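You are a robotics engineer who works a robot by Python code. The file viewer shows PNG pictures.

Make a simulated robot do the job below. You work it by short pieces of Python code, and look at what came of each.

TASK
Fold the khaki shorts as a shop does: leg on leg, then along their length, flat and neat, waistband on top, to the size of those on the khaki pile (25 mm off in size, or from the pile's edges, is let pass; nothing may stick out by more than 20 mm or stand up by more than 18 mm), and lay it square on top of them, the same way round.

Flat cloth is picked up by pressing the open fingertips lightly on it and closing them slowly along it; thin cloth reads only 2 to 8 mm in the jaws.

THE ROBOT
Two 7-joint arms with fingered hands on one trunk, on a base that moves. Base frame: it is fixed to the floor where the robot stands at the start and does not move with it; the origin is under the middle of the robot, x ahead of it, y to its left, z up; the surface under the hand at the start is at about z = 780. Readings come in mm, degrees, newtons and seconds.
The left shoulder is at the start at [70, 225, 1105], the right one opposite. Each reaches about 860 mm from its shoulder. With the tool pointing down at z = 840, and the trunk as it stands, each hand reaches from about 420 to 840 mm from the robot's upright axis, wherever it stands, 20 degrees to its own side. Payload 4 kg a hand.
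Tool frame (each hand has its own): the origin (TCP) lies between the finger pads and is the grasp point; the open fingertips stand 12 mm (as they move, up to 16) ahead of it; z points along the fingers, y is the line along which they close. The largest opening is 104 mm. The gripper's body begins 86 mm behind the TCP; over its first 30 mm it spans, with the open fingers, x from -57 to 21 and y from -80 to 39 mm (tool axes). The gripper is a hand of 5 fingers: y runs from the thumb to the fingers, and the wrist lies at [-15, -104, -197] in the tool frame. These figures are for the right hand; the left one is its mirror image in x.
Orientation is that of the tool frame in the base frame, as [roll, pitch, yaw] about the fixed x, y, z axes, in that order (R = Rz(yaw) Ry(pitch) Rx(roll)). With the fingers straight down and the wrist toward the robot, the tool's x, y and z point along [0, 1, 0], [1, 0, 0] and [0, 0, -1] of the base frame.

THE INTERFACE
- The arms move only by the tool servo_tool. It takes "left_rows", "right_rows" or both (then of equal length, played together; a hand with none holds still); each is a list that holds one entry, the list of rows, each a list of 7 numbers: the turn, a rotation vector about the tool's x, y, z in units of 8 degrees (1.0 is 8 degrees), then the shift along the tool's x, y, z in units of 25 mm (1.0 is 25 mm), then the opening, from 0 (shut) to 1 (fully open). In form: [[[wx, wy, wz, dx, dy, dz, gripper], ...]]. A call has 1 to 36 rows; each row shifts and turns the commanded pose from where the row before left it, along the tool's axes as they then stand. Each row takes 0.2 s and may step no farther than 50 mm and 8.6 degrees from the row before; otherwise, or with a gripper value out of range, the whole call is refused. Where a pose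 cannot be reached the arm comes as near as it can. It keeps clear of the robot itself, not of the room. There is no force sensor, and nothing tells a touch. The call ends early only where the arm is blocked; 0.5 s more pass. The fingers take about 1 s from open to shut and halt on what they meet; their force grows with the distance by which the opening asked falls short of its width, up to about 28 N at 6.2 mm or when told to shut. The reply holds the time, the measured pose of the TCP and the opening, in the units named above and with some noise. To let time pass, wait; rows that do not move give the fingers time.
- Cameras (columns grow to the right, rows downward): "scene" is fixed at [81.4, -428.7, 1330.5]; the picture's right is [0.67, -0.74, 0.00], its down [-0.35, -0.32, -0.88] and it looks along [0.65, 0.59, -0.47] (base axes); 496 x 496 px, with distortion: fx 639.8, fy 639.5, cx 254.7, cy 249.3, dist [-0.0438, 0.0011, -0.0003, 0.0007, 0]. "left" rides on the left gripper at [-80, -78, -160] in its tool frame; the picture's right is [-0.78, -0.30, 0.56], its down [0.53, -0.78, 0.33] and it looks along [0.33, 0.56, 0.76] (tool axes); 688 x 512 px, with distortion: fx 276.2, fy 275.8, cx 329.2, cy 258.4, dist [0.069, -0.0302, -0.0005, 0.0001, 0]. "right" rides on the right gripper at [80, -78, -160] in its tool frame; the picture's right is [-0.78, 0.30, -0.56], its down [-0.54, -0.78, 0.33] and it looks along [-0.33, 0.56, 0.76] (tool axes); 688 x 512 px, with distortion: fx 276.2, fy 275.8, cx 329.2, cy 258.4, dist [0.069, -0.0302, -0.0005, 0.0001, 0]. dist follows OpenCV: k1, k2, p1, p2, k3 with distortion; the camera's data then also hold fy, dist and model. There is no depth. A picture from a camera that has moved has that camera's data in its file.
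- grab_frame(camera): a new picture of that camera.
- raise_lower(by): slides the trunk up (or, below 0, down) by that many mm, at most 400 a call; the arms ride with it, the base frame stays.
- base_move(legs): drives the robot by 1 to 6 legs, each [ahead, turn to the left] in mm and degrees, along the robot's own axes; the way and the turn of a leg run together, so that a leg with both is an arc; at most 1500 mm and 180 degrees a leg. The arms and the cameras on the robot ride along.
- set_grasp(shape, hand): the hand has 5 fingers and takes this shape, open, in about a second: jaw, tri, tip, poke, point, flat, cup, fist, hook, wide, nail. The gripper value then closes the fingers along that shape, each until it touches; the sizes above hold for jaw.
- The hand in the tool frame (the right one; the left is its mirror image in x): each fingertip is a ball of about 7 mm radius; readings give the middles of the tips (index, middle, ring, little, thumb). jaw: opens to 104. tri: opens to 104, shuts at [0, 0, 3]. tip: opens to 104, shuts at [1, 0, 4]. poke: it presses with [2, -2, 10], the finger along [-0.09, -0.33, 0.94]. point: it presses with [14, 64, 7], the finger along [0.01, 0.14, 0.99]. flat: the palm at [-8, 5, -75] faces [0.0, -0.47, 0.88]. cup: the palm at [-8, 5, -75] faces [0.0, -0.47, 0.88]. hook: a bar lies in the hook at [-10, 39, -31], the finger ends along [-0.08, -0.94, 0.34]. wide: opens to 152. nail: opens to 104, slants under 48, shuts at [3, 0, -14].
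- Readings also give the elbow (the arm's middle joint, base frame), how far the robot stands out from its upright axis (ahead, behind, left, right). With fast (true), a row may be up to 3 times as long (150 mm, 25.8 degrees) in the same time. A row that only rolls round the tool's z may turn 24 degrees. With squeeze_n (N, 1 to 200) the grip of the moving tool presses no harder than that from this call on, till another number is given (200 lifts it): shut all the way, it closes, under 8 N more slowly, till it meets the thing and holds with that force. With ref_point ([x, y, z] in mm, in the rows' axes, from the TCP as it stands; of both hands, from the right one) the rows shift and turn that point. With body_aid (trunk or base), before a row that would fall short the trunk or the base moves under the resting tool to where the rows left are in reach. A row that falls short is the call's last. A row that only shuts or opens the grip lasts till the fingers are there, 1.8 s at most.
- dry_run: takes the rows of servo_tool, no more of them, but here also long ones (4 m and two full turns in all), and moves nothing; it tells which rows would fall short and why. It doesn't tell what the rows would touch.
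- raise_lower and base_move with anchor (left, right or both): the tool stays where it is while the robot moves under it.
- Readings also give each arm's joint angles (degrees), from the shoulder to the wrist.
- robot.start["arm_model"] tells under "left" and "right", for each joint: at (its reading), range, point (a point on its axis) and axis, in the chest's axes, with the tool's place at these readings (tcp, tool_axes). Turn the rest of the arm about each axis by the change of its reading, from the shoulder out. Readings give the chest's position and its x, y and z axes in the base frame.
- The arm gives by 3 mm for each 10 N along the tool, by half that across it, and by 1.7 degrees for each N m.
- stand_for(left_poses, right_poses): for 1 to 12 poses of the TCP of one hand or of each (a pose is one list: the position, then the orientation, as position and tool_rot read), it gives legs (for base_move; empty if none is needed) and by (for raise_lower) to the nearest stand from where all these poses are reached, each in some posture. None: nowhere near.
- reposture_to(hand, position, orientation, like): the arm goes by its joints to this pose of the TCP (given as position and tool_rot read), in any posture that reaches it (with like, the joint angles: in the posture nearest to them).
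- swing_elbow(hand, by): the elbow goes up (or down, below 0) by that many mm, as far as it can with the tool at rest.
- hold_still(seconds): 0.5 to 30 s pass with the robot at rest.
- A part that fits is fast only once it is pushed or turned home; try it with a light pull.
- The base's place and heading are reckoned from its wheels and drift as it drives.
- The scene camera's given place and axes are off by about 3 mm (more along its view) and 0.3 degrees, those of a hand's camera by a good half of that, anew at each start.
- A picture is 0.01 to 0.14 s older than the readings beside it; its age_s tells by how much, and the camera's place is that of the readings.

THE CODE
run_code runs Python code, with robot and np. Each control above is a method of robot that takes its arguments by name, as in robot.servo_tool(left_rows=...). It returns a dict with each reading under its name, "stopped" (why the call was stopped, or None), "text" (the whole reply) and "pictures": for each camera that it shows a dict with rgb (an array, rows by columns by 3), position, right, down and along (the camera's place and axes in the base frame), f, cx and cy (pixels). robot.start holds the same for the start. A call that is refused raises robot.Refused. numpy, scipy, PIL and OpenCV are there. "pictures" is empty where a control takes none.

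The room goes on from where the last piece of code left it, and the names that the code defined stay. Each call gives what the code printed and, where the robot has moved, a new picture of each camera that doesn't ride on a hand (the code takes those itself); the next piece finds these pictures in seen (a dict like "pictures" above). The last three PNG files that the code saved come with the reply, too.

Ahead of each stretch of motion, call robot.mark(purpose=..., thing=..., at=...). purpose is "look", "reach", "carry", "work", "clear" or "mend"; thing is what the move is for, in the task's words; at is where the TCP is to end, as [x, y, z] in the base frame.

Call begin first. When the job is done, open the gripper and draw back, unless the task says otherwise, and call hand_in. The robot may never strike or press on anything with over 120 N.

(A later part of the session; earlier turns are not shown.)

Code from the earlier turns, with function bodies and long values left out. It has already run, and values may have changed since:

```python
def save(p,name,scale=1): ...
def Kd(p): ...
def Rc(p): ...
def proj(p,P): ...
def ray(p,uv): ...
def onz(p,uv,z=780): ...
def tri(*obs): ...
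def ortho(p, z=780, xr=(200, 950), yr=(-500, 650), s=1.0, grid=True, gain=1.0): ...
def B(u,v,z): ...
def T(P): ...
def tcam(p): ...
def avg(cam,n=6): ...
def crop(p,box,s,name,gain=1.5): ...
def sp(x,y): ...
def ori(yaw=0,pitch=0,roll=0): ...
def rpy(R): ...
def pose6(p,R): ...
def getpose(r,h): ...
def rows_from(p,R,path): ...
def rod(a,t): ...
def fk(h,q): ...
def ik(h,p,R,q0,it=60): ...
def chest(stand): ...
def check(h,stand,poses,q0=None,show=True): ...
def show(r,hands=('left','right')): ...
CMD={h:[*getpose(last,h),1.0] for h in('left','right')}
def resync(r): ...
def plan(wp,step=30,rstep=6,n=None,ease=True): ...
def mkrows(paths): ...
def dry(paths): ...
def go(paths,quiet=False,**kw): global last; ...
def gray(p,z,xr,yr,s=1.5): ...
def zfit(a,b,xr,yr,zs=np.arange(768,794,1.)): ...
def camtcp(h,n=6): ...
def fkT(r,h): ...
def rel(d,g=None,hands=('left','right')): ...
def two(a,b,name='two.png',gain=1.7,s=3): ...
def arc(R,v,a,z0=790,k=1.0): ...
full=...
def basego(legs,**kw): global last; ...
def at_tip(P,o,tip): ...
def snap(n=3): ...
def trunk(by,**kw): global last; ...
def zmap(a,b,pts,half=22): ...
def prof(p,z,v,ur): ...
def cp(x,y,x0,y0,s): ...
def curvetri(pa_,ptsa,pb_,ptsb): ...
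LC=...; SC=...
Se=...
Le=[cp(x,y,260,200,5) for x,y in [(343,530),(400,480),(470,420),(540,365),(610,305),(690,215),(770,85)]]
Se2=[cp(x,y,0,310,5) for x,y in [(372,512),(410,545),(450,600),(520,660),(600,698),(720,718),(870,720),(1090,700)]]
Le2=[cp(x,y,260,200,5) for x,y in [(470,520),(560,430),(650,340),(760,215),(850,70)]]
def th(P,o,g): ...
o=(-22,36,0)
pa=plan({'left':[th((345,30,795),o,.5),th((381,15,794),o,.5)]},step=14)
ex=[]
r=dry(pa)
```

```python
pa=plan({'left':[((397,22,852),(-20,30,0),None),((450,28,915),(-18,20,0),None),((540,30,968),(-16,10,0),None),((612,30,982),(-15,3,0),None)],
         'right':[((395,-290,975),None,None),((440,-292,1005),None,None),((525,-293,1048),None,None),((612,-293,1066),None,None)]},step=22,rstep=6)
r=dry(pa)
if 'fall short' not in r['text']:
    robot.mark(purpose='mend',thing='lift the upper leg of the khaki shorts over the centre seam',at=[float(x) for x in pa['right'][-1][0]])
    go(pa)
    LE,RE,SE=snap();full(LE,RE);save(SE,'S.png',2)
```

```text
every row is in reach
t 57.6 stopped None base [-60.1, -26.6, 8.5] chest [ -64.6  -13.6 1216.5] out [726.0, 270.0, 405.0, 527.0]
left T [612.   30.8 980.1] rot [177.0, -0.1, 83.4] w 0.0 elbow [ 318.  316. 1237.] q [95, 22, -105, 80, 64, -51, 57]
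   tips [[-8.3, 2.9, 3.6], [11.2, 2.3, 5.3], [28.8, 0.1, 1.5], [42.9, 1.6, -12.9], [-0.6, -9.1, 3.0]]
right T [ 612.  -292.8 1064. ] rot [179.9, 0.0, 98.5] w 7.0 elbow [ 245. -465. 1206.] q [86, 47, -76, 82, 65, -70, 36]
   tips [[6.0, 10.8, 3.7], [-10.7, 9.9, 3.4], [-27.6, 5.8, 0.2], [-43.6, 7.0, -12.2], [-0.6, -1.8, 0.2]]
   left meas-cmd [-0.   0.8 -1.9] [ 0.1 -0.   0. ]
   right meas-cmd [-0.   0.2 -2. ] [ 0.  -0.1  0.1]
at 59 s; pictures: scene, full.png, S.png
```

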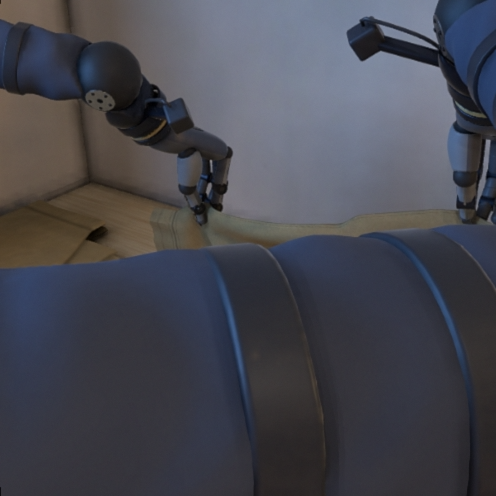

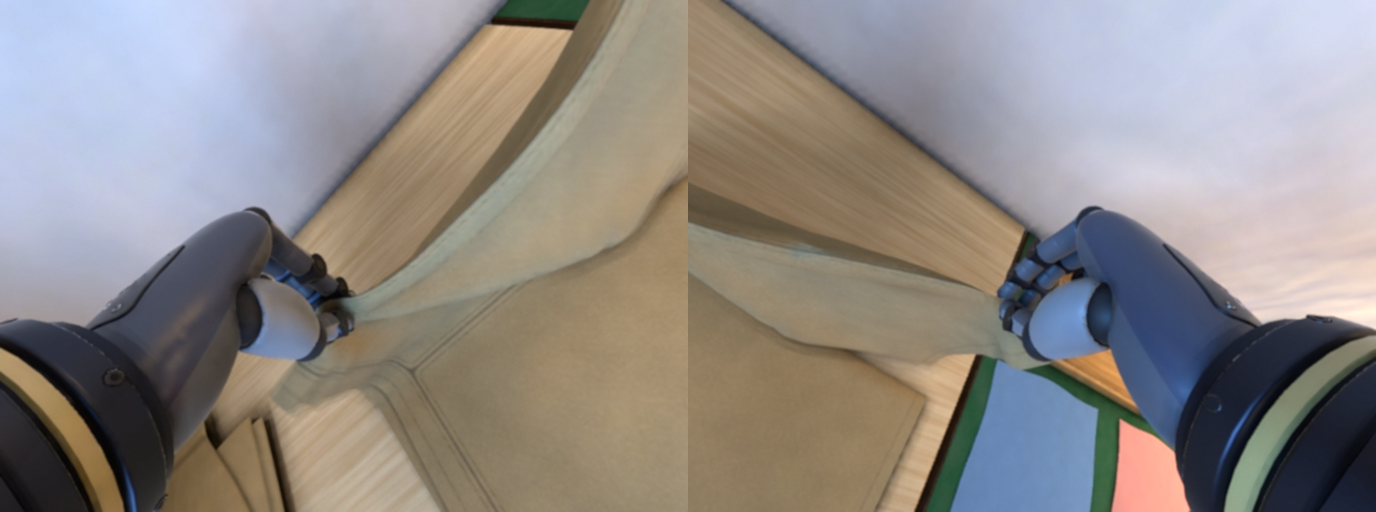

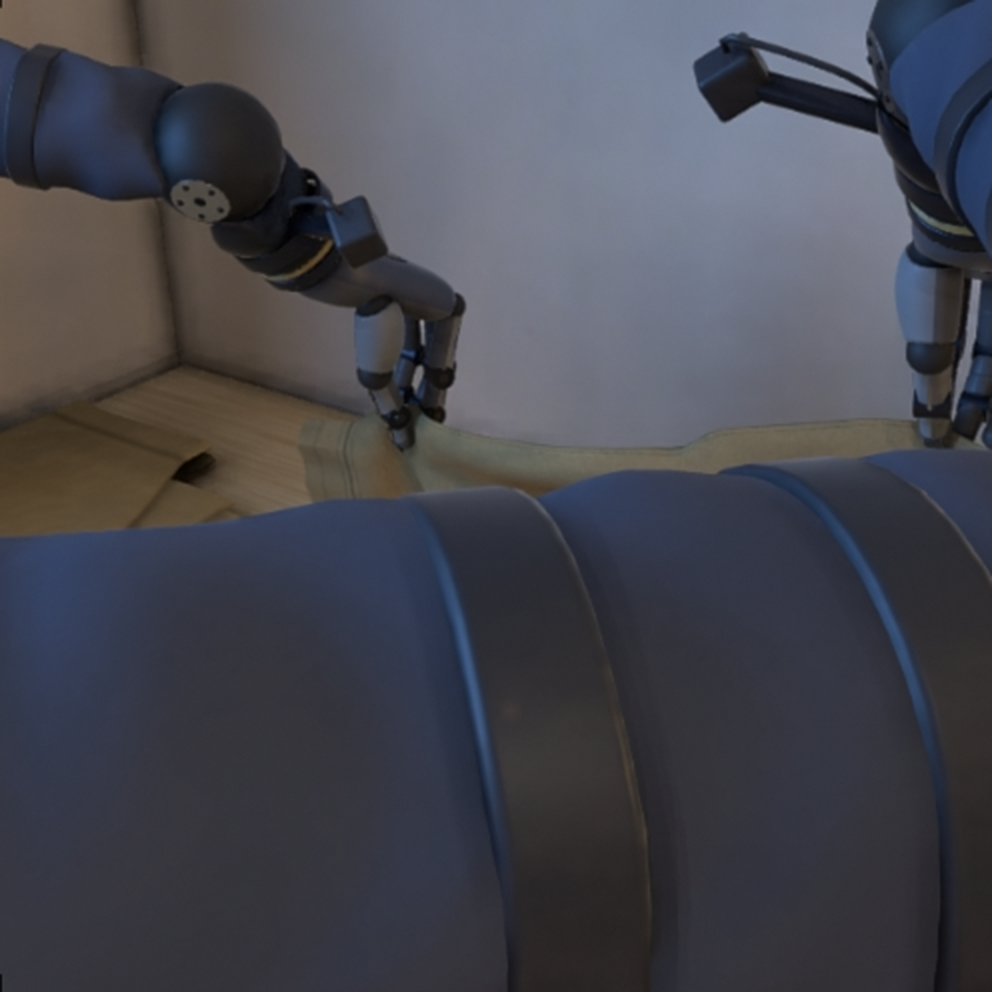

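```python
kw=dict(xr=(380,760),yr=(-420,180),gain=1.3,s=2,z=784)
ortho(tcam(LE),**kw).save('oL.png');ortho(tcam(RE),**kw).save('oR.png');print(T(LE['position']),T(RE['position']))
```

```text
[ 506.6919022   -25.62734255 1137.96666667] [ 534.76260288 -216.1384014  1225.1       ]
at 59 s; pictures: oL.png, oR.png
```

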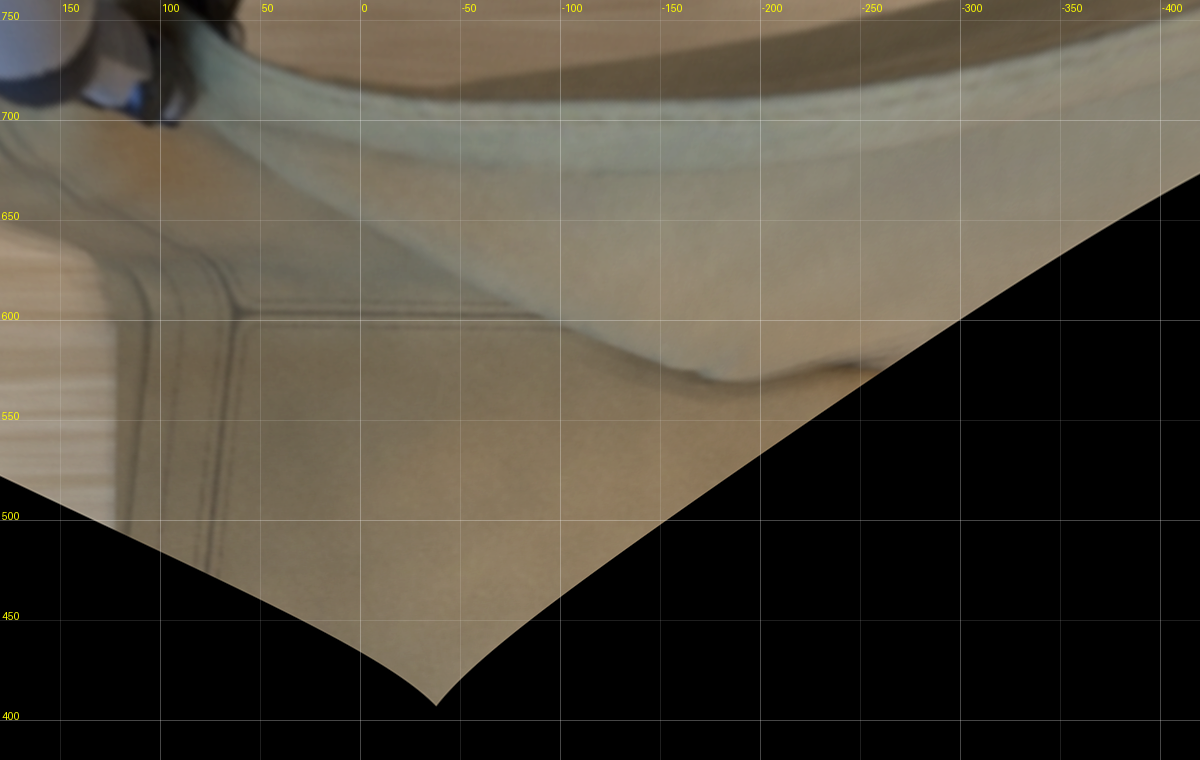

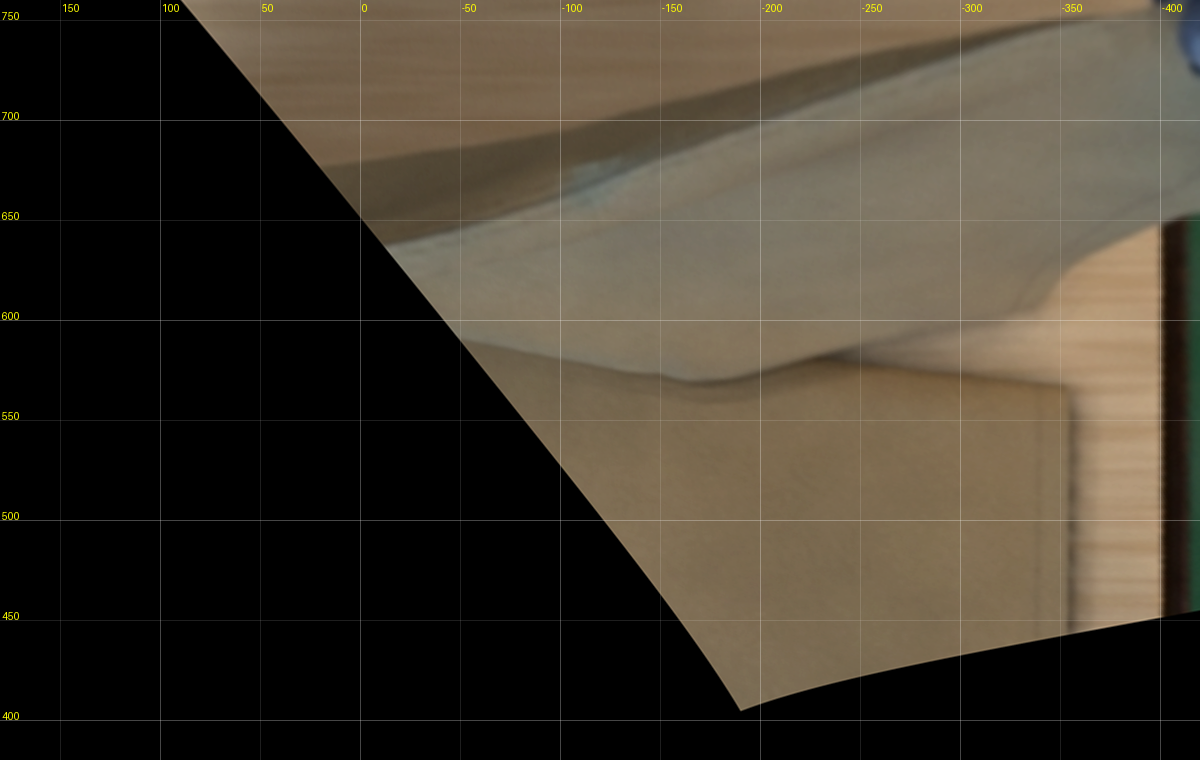

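```python
pa=plan({'left':[((650,30,992),None,None)],'right':[((662,-294,1084),None,None)]},step=16)
go(pa)
LE,RE,SE=snap();full(LE,RE)
ortho(tcam(LE),**kw).save('oL.png');ortho(tcam(RE),**kw).save('oR.png')
```

```text
t 62.6 stopped None base [-60.1, -26.6, 8.5] chest [ -64.8  -13.9 1216.5] out [775.0, 270.0, 383.0, 488.0]
left T [648.3  32.6 991.9] rot [177.0, 0.0, 83.4] w 0.0 elbow [ 328.  292. 1231.] q [94, 18, -103, 68, 69, -49, 47]
   tips [[-8.3, 2.9, 3.6], [11.2, 2.3, 5.3], [28.8, 0.1, 1.5], [42.9, 1.6, -12.9], [-0.6, -9.1, 3.0]]
right T [ 660.  -295.2 1083.2] rot [179.9, 0.0, 98.5] w 7.0 elbow [ 275. -429. 1214.] q [89, 39, -75, 66, 66, -70, 28]
   tips [[6.0, 10.8, 3.7], [-10.7, 9.9, 3.4], [-27.6, 5.8, 0.2], [-43.6, 7.0, -12.2], [-0.6, -1.8, 0.2]]
   left meas-cmd [-1.7  2.6 -0.1] [0. 0. 0.]
   right meas-cmd [-2.  -1.2 -0.8] [ 0.  -0.1  0.1]
at 64 s; pictures: scene, full.png, oL.png, oR.png
```

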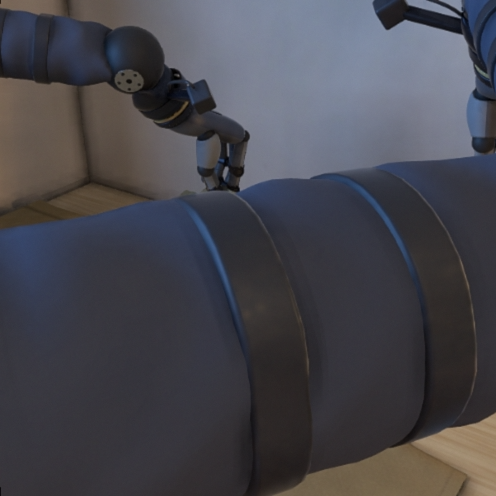

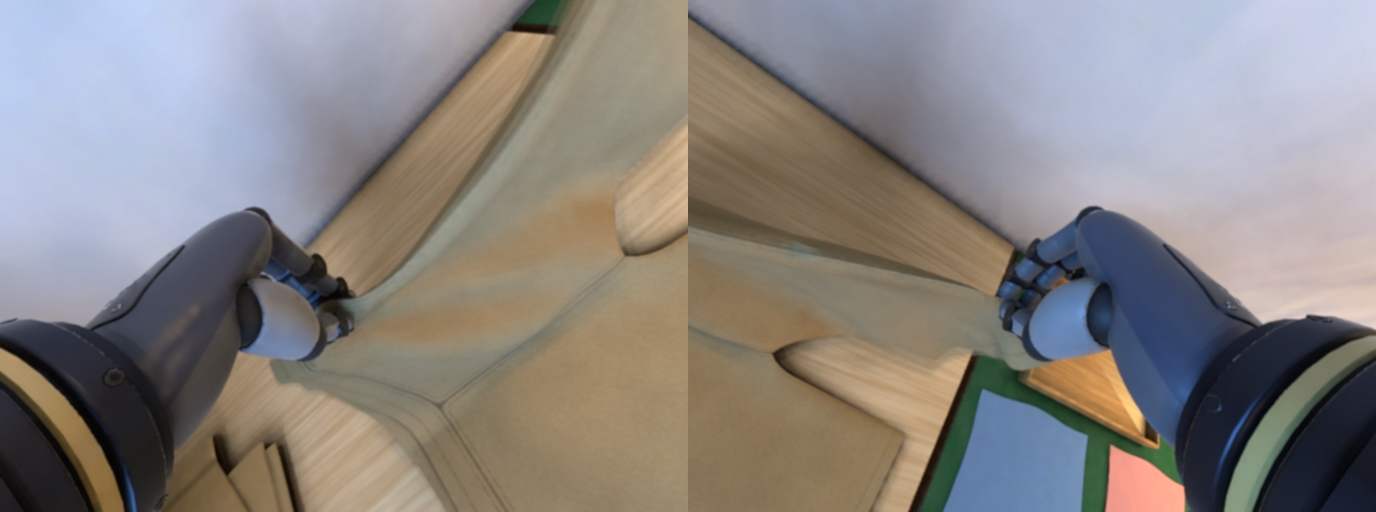

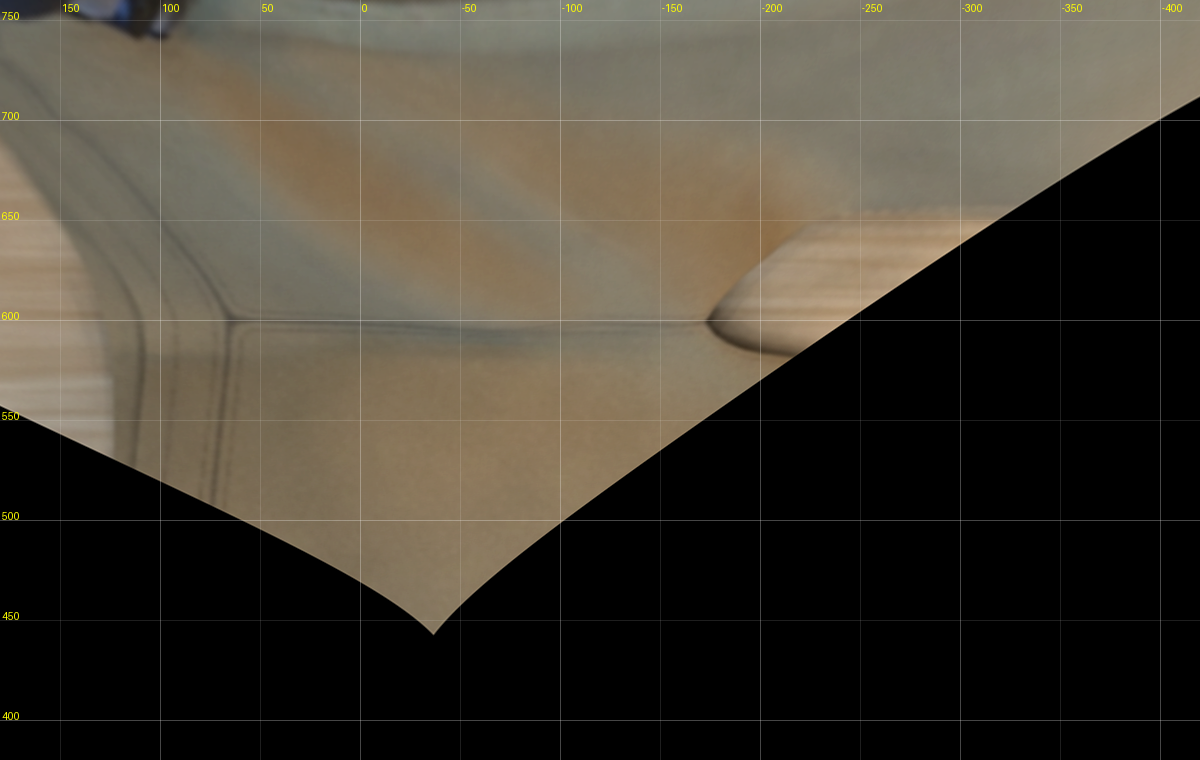

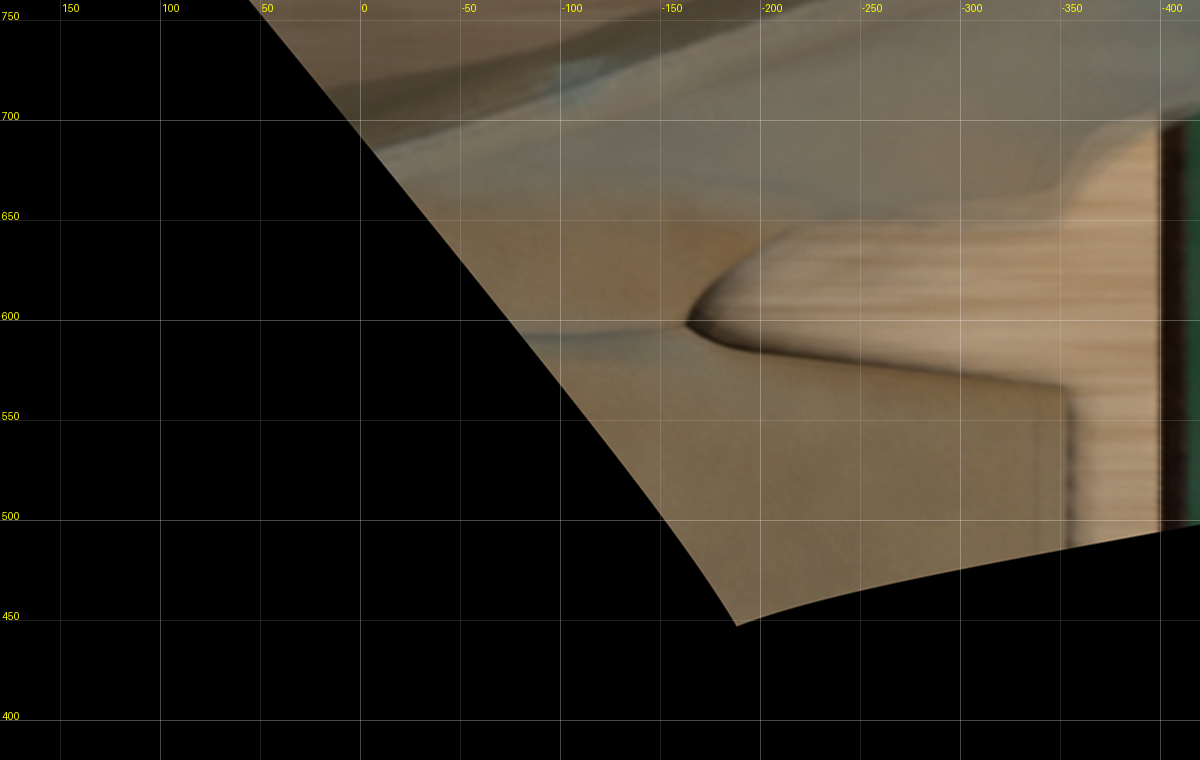

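```python
pa=plan({'left':[((638,30,972),None,None),((595,30,958),(-15,8,0),None),((545,30,926),(-15,14,0),None),((492,31,878),(-16,22,0),None),((445,32,834),(-18,30,0),None),((414,32,815),(-20,35,0),None)],
         'right':[((648,-294,1062),None,None),((598,-294,1047),None,None),((538,-294,1010),(0,6,0),None),((460,-294,935),(0,15,0),None),((378,-294,853),(2,26,0),None),((320,-294,815),(4,35,0),None)]},step=24,rstep=6)
r=dry(pa)
if 'fall short' not in r['text']:
    robot.mark(purpose='work',thing='lay leg on leg of the khaki shorts',at=[float(x) for x in B(304,-294,808)])
    go(pa)
    LF,RF,SF=snap();full(LF,RF);save(SF,'S.png',2)
    kw=dict(xr=(220,640),yr=(-420,180),gain=1.5,s=2,z=792);ortho(tcam(SF),**kw).save('oS.png')
```

```text
every row is in reach
t 71.0 stopped None base [-60.1, -26.6, 8.5] chest [ -63.2  -14.1 1217.7] out [504.0, 270.0, 478.0, 606.0]
left T [412.9  33.  812.8] rot [144.9, 0.1, 78.5] w 0.0 elbow [ 235.  389. 1060.] q [57, 36, -115, 113, -36, -68, 110]
   tips [[-8.3, 2.9, 3.6], [10.6, 2.2, 5.3], [28.8, 0.1, 1.5], [42.9, 1.6, -12.9], [-0.6, -9.1, 3.0]]
right T [ 320.4 -294.6  815.5] rot [145.0, -0.2, 102.5] w 6.9 elbow [  54. -552. 1117.] q [26, 74, -96, 125, -60, -64, 123]
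   tips [[5.6, 9.8, 2.9], [-10.7, 9.9, 3.4], [-27.6, 5.8, 0.2], [-43.6, 7.0, -12.2], [-0.6, -1.8, 0.2]]
   left meas-cmd [-1.1  1.  -2.2] [-0.1 -0.1  0.1]
   right meas-cmd [ 0.4 -0.6  0.5] [0.2 0.  0.1]
at 71 s; pictures: scene, full.png, S.png, oS.png
```

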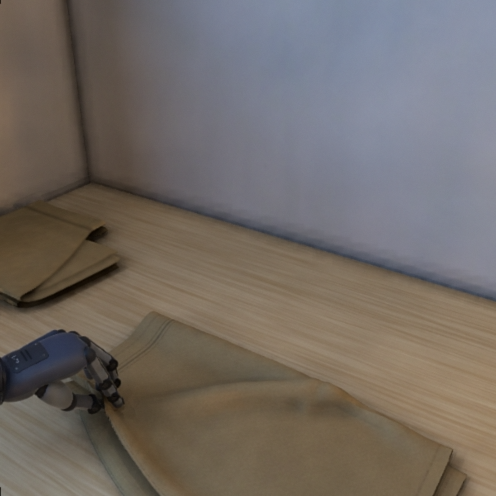

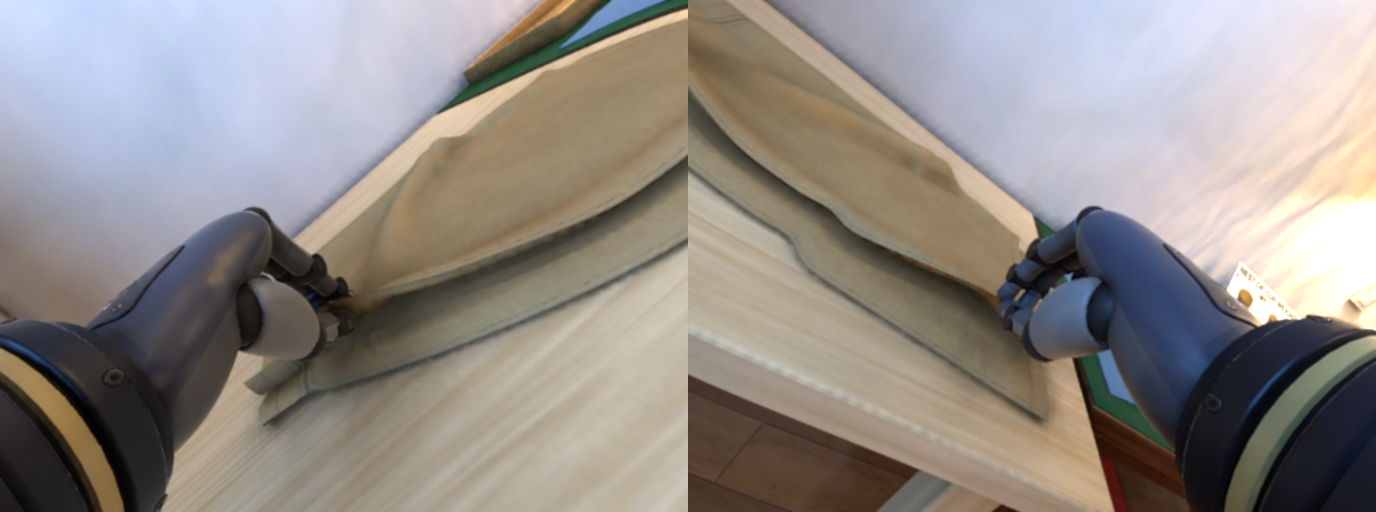

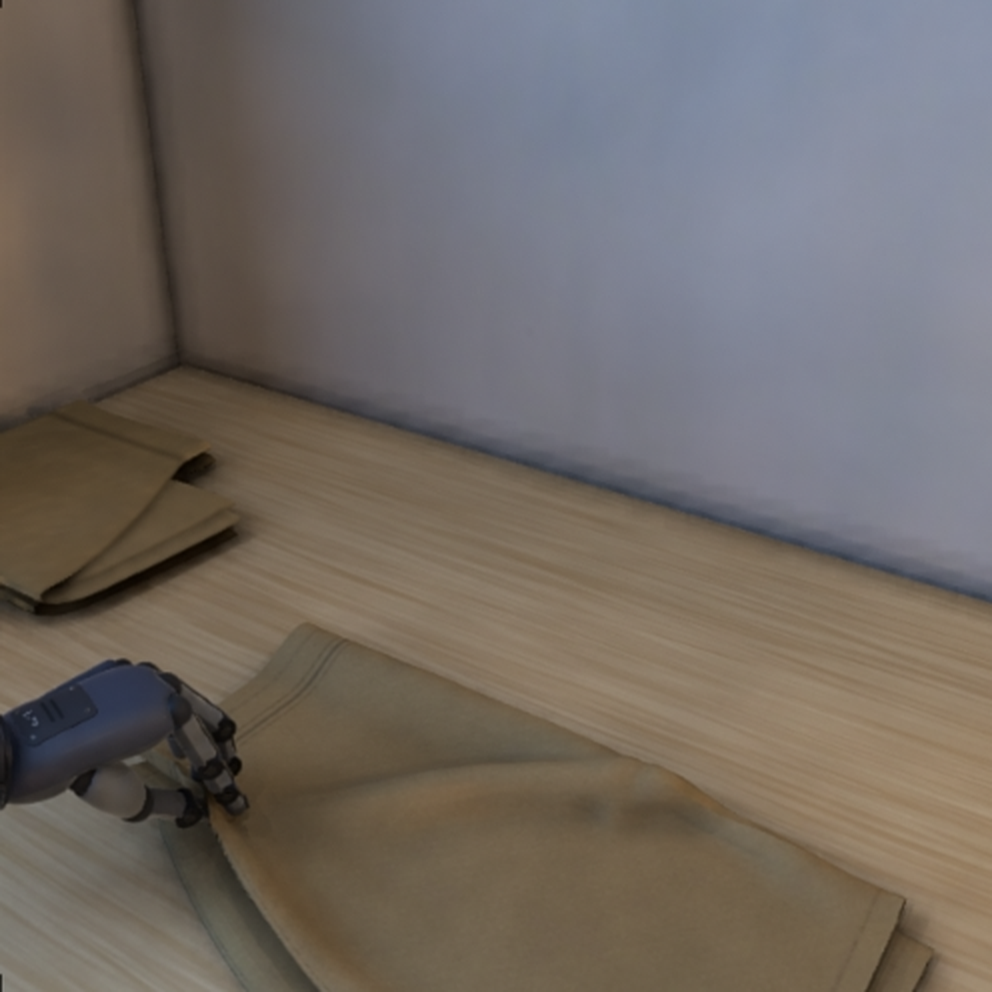

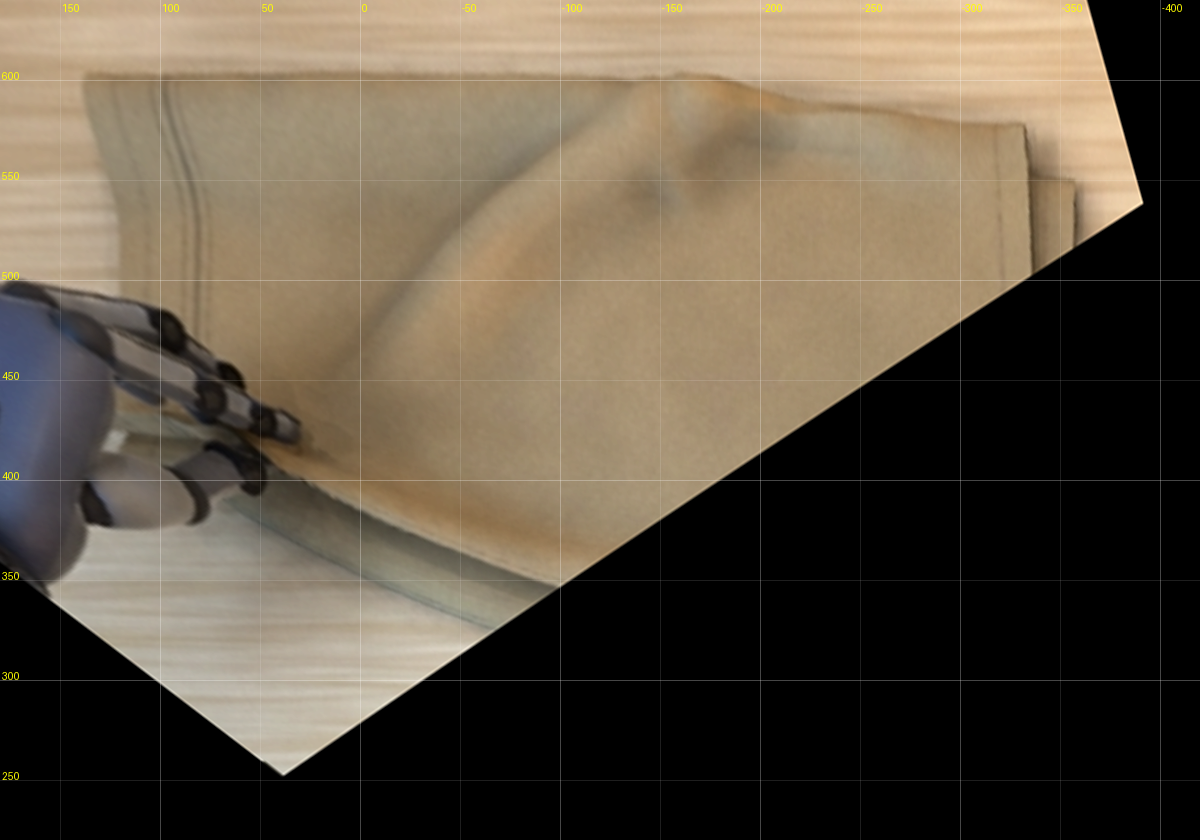

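```python
crop(RF,(0,60,380,430),3,'a.png',1.3)
print('lower step',onz(tcam(RF),[(103,240)],784).round(),'lower hem corner',onz(tcam(RF),[(357,418)],783).round(),'lower band',onz(tcam(LF),[(308,391),(262,424)],786).round())
for z in (800,806,812): print(z,'upper step',onz(tcam(RF),[(147,213)],z).round(),onz(tcam(LF),[(614,203)],z).round(),'upper band',onz(tcam(LF),[(300,366),(246,384)],z).round())
print('hem inner',tri((tcam(SF),(905/2,900/2)),(tcam(RF),(330,236))))
```

```text
lower step [[ 309. -164.  784.]] lower hem corner [[ 283. -348.  783.]] lower band [[407.  84. 786.]
 [414. 127. 786.]]
800 upper step [[ 331. -169.  800.]] [[ 346. -102.  800.]] upper band [[415.  79. 800.]
 [450. 133. 800.]]
806 upper step [[ 321. -172.  806.]] [[340. -95. 806.]] upper band [[405.  75. 806.]
 [438. 126. 806.]]
812 upper step [[ 311. -175.  812.]] [[334. -88. 812.]] upper band [[395.  71. 812.]
 [426. 119. 812.]]
hem inner (array([ 580.2, -329.1,  791.3]), [4.0, 4.0])
at 71 s; pictures: a.png
```

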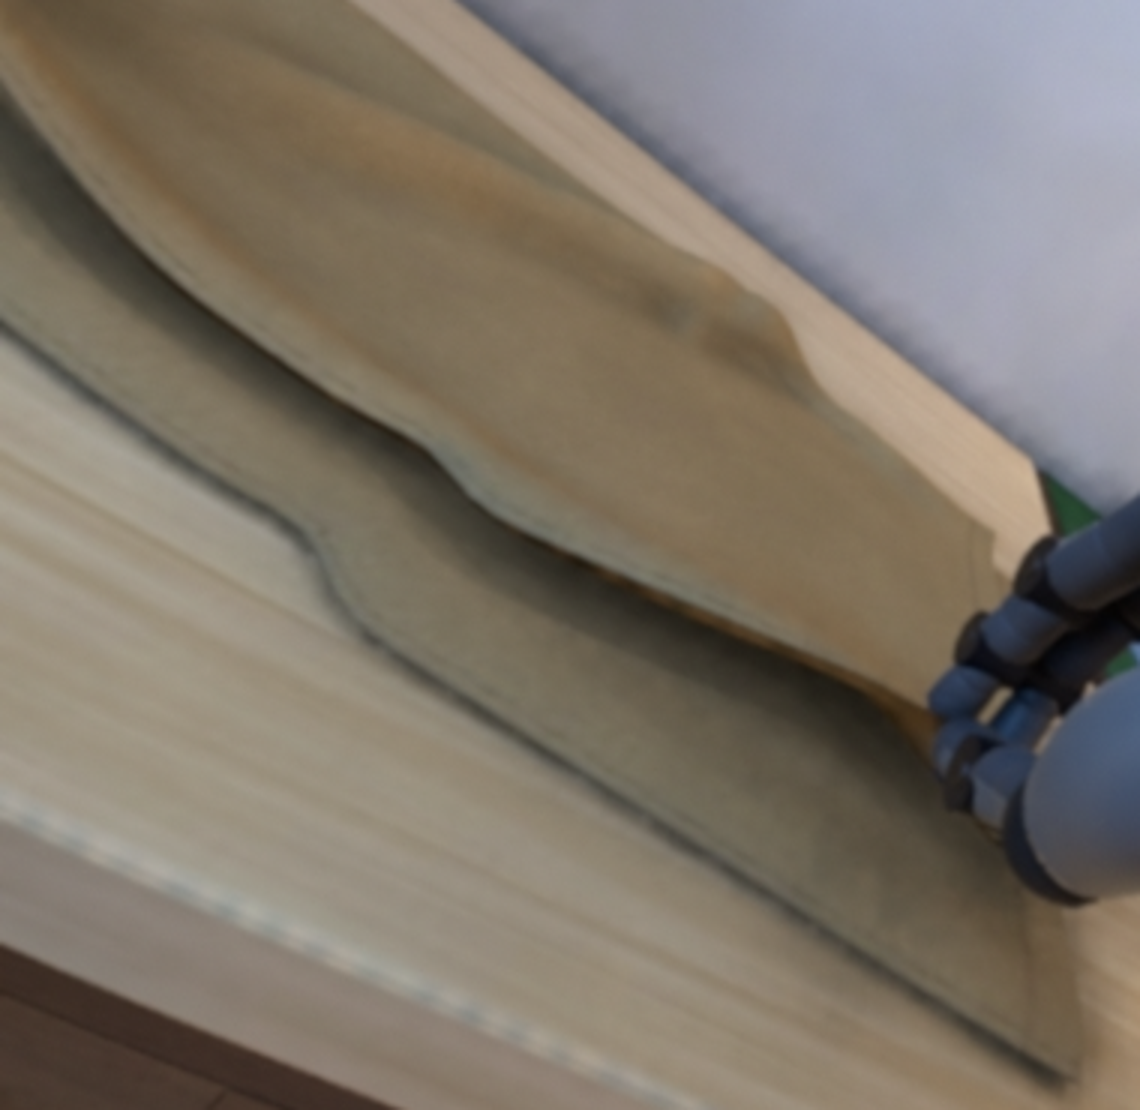

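```python
pa=plan({'left':[((409,33,810),None,None)],'right':[((297,-297,808),None,None)]},step=7)
go(pa)
LG,RG,SG=snap();full(LG,RG);save(SG,'S.png',2);ortho(tcam(SG),**kw).save('oS.png')
```

```text
t 72.3 stopped None base [-60.1, -26.6, 8.5] chest [ -63.4  -14.1 1217.7] out [498.0, 270.0, 478.0, 607.0]
left T [408.   34.1 810.2] rot [144.9, 0.1, 78.5] w 0.0 elbow [ 232.  391. 1055.] q [56, 36, -115, 113, -36, -69, 111]
   tips [[-8.4, 3.0, 4.0], [10.6, 2.2, 5.3], [28.8, 0.1, 1.5], [42.9, 1.6, -12.9], [-0.6, -9.1, 3.0]]
right T [ 296.9 -297.2  810.3] rot [145.0, -0.2, 102.5] w 6.9 elbow [  46. -552. 1116.] q [23, 75, -97, 125, -64, -67, 125]
   tips [[5.6, 9.8, 2.9], [-10.7, 9.9, 3.4], [-27.6, 5.8, 0.2], [-43.6, 7.0, -12.2], [-0.6, -1.8, 0.2]]
   left meas-cmd [-1.   1.1  0.2] [-0.1 -0.1  0.1]
   right meas-cmd [-0.1 -0.2  2.3] [0.2 0.  0.1]
at 72 s; pictures: scene, full.png, S.png, oS.png
```

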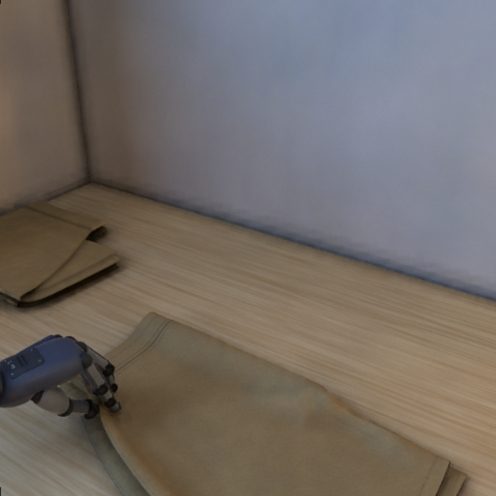

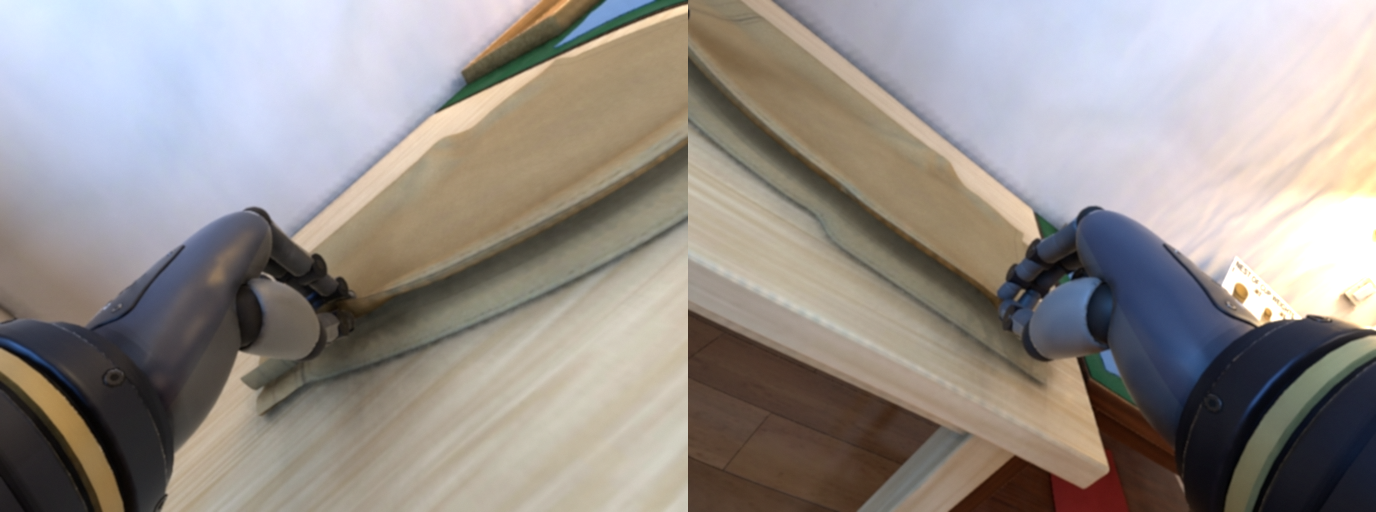

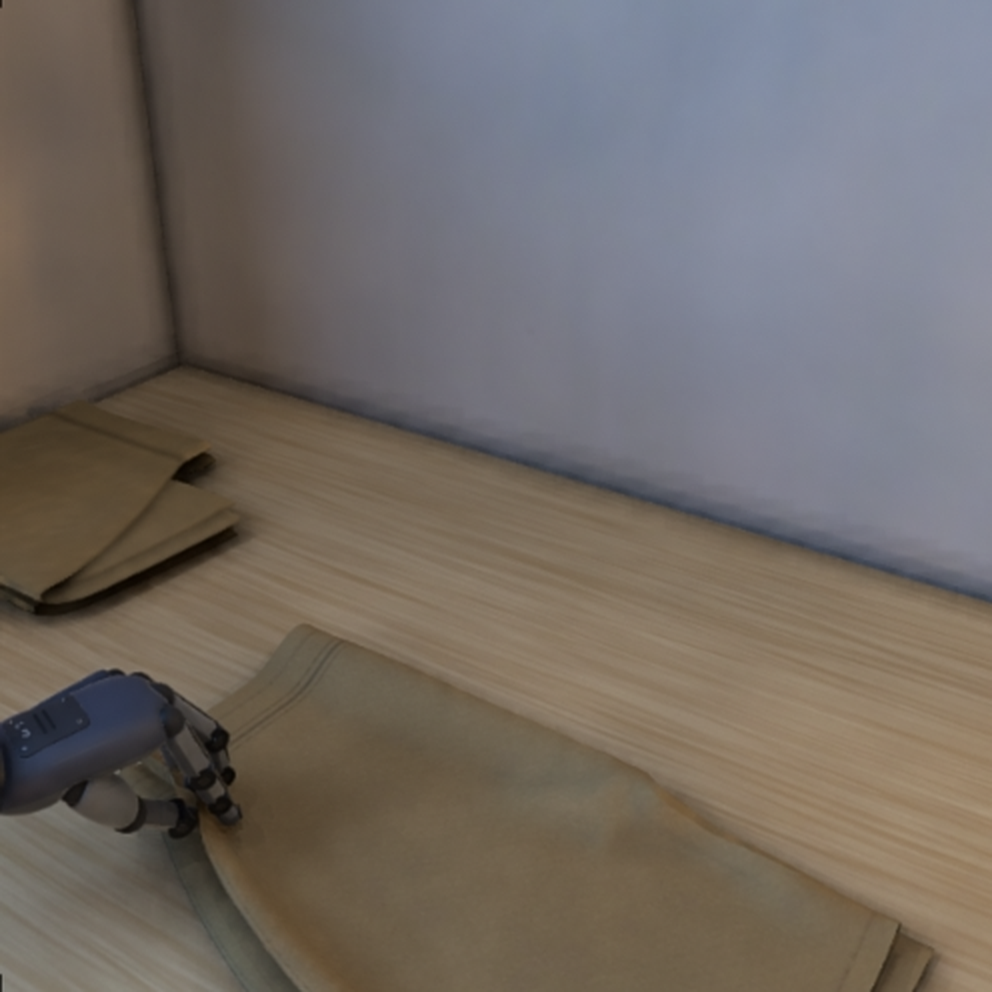

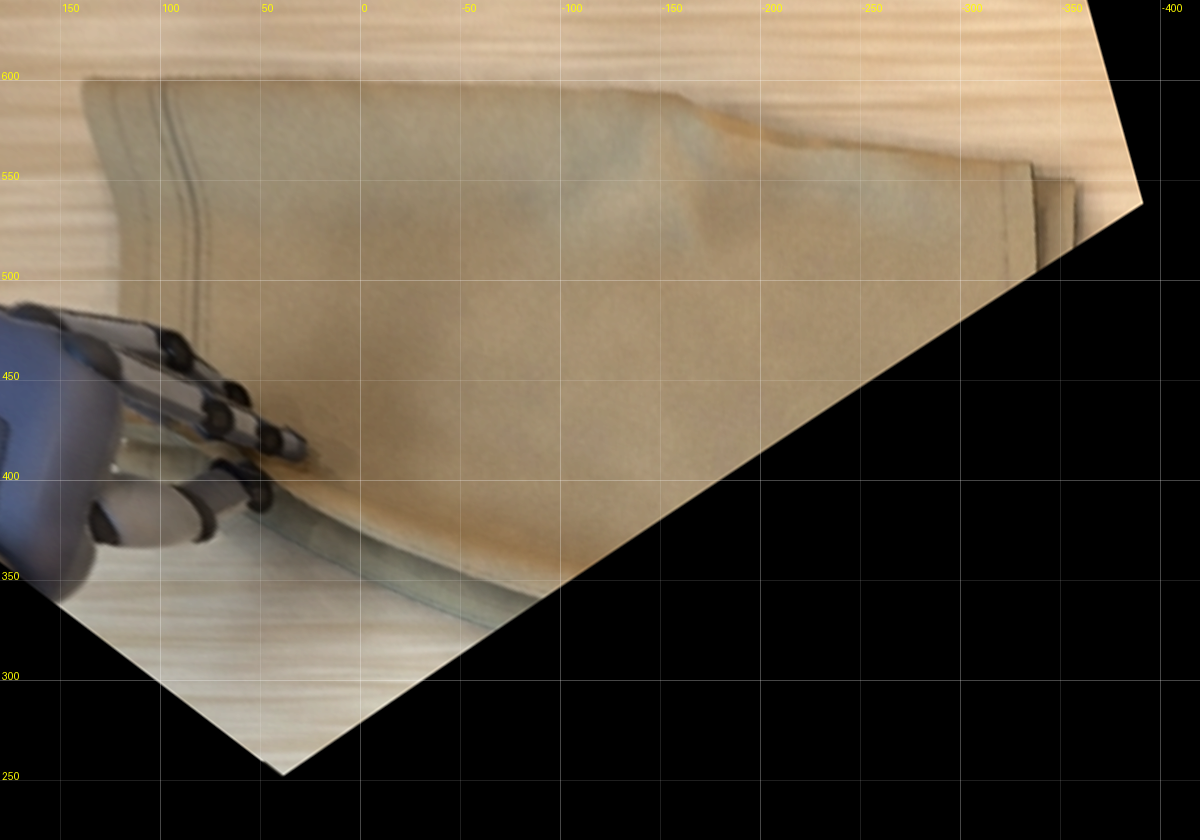

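```python
pa=plan({'left':[((406,35,814),None,.25),((392,41,819),None,.45),((372,48,835),(-20,30,0),.5),((385,55,900),(-25,10,0),.5)],
         'right':[((295,-297,812),None,.25),((284,-298,818),None,.45),((272,-298,835),(6,30,0),.5),((310,-270,900),(20,8,0),.5)]},step=12,rstep=4)
print(len(pa['left']))
r=dry(pa)
if 'fall short' not in r['text']:
    robot.mark(purpose='clear',thing='let go of the khaki shorts',at=[float(x) for x in pa['right'][-1][0]])
    go(pa)
    LH,RH,SH=snap();full(LH,RH)
    kw=dict(xr=(220,640),yr=(-420,180),gain=1.3,s=2,z=790);ortho(tcam(LH),**kw).save('oL.png');ortho(tcam(RH),**kw).save('oR.png')
```

```text
13
every row is in reach
t 75.5 stopped None base [-60.1, -26.6, 8.5] chest [ -63.6  -12.5 1215.7] out [513.0, 270.0, 509.0, 622.0]
left T [384.5  55.8 899.1] rot [170.0, -0.1, 73.5] w 50.7 elbow [ 258.  425. 1168.] q [81, 43, -111, 130, 17, -62, 86]
   tips [[-6.9, 33.5, 3.6], [11.2, 33.3, 3.8], [28.2, 32.9, 0.0], [42.7, 36.5, -11.9], [-0.1, -33.8, 3.2]]
right T [ 310.  -269.3  901.7] rot [171.9, 0.0, 118.3] w 50.0 elbow [  31. -569. 1198.] q [42, 88, -78, 142, 17, -41, 65]
   tips [[6.1, 33.3, 3.9], [-11.4, 33.2, 4.5], [-27.0, 33.4, 0.0], [-41.6, 35.3, -12.1], [0.2, -33.1, 2.5]]
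   left meas-cmd [-0.5  0.8 -0.9] [ 0.1 -0.   0.1]
   right meas-cmd [-0.   0.7  1.7] [ 0.  -0.1 -0.1]
at 75 s; pictures: scene, full.png, oL.png, oR.png
```

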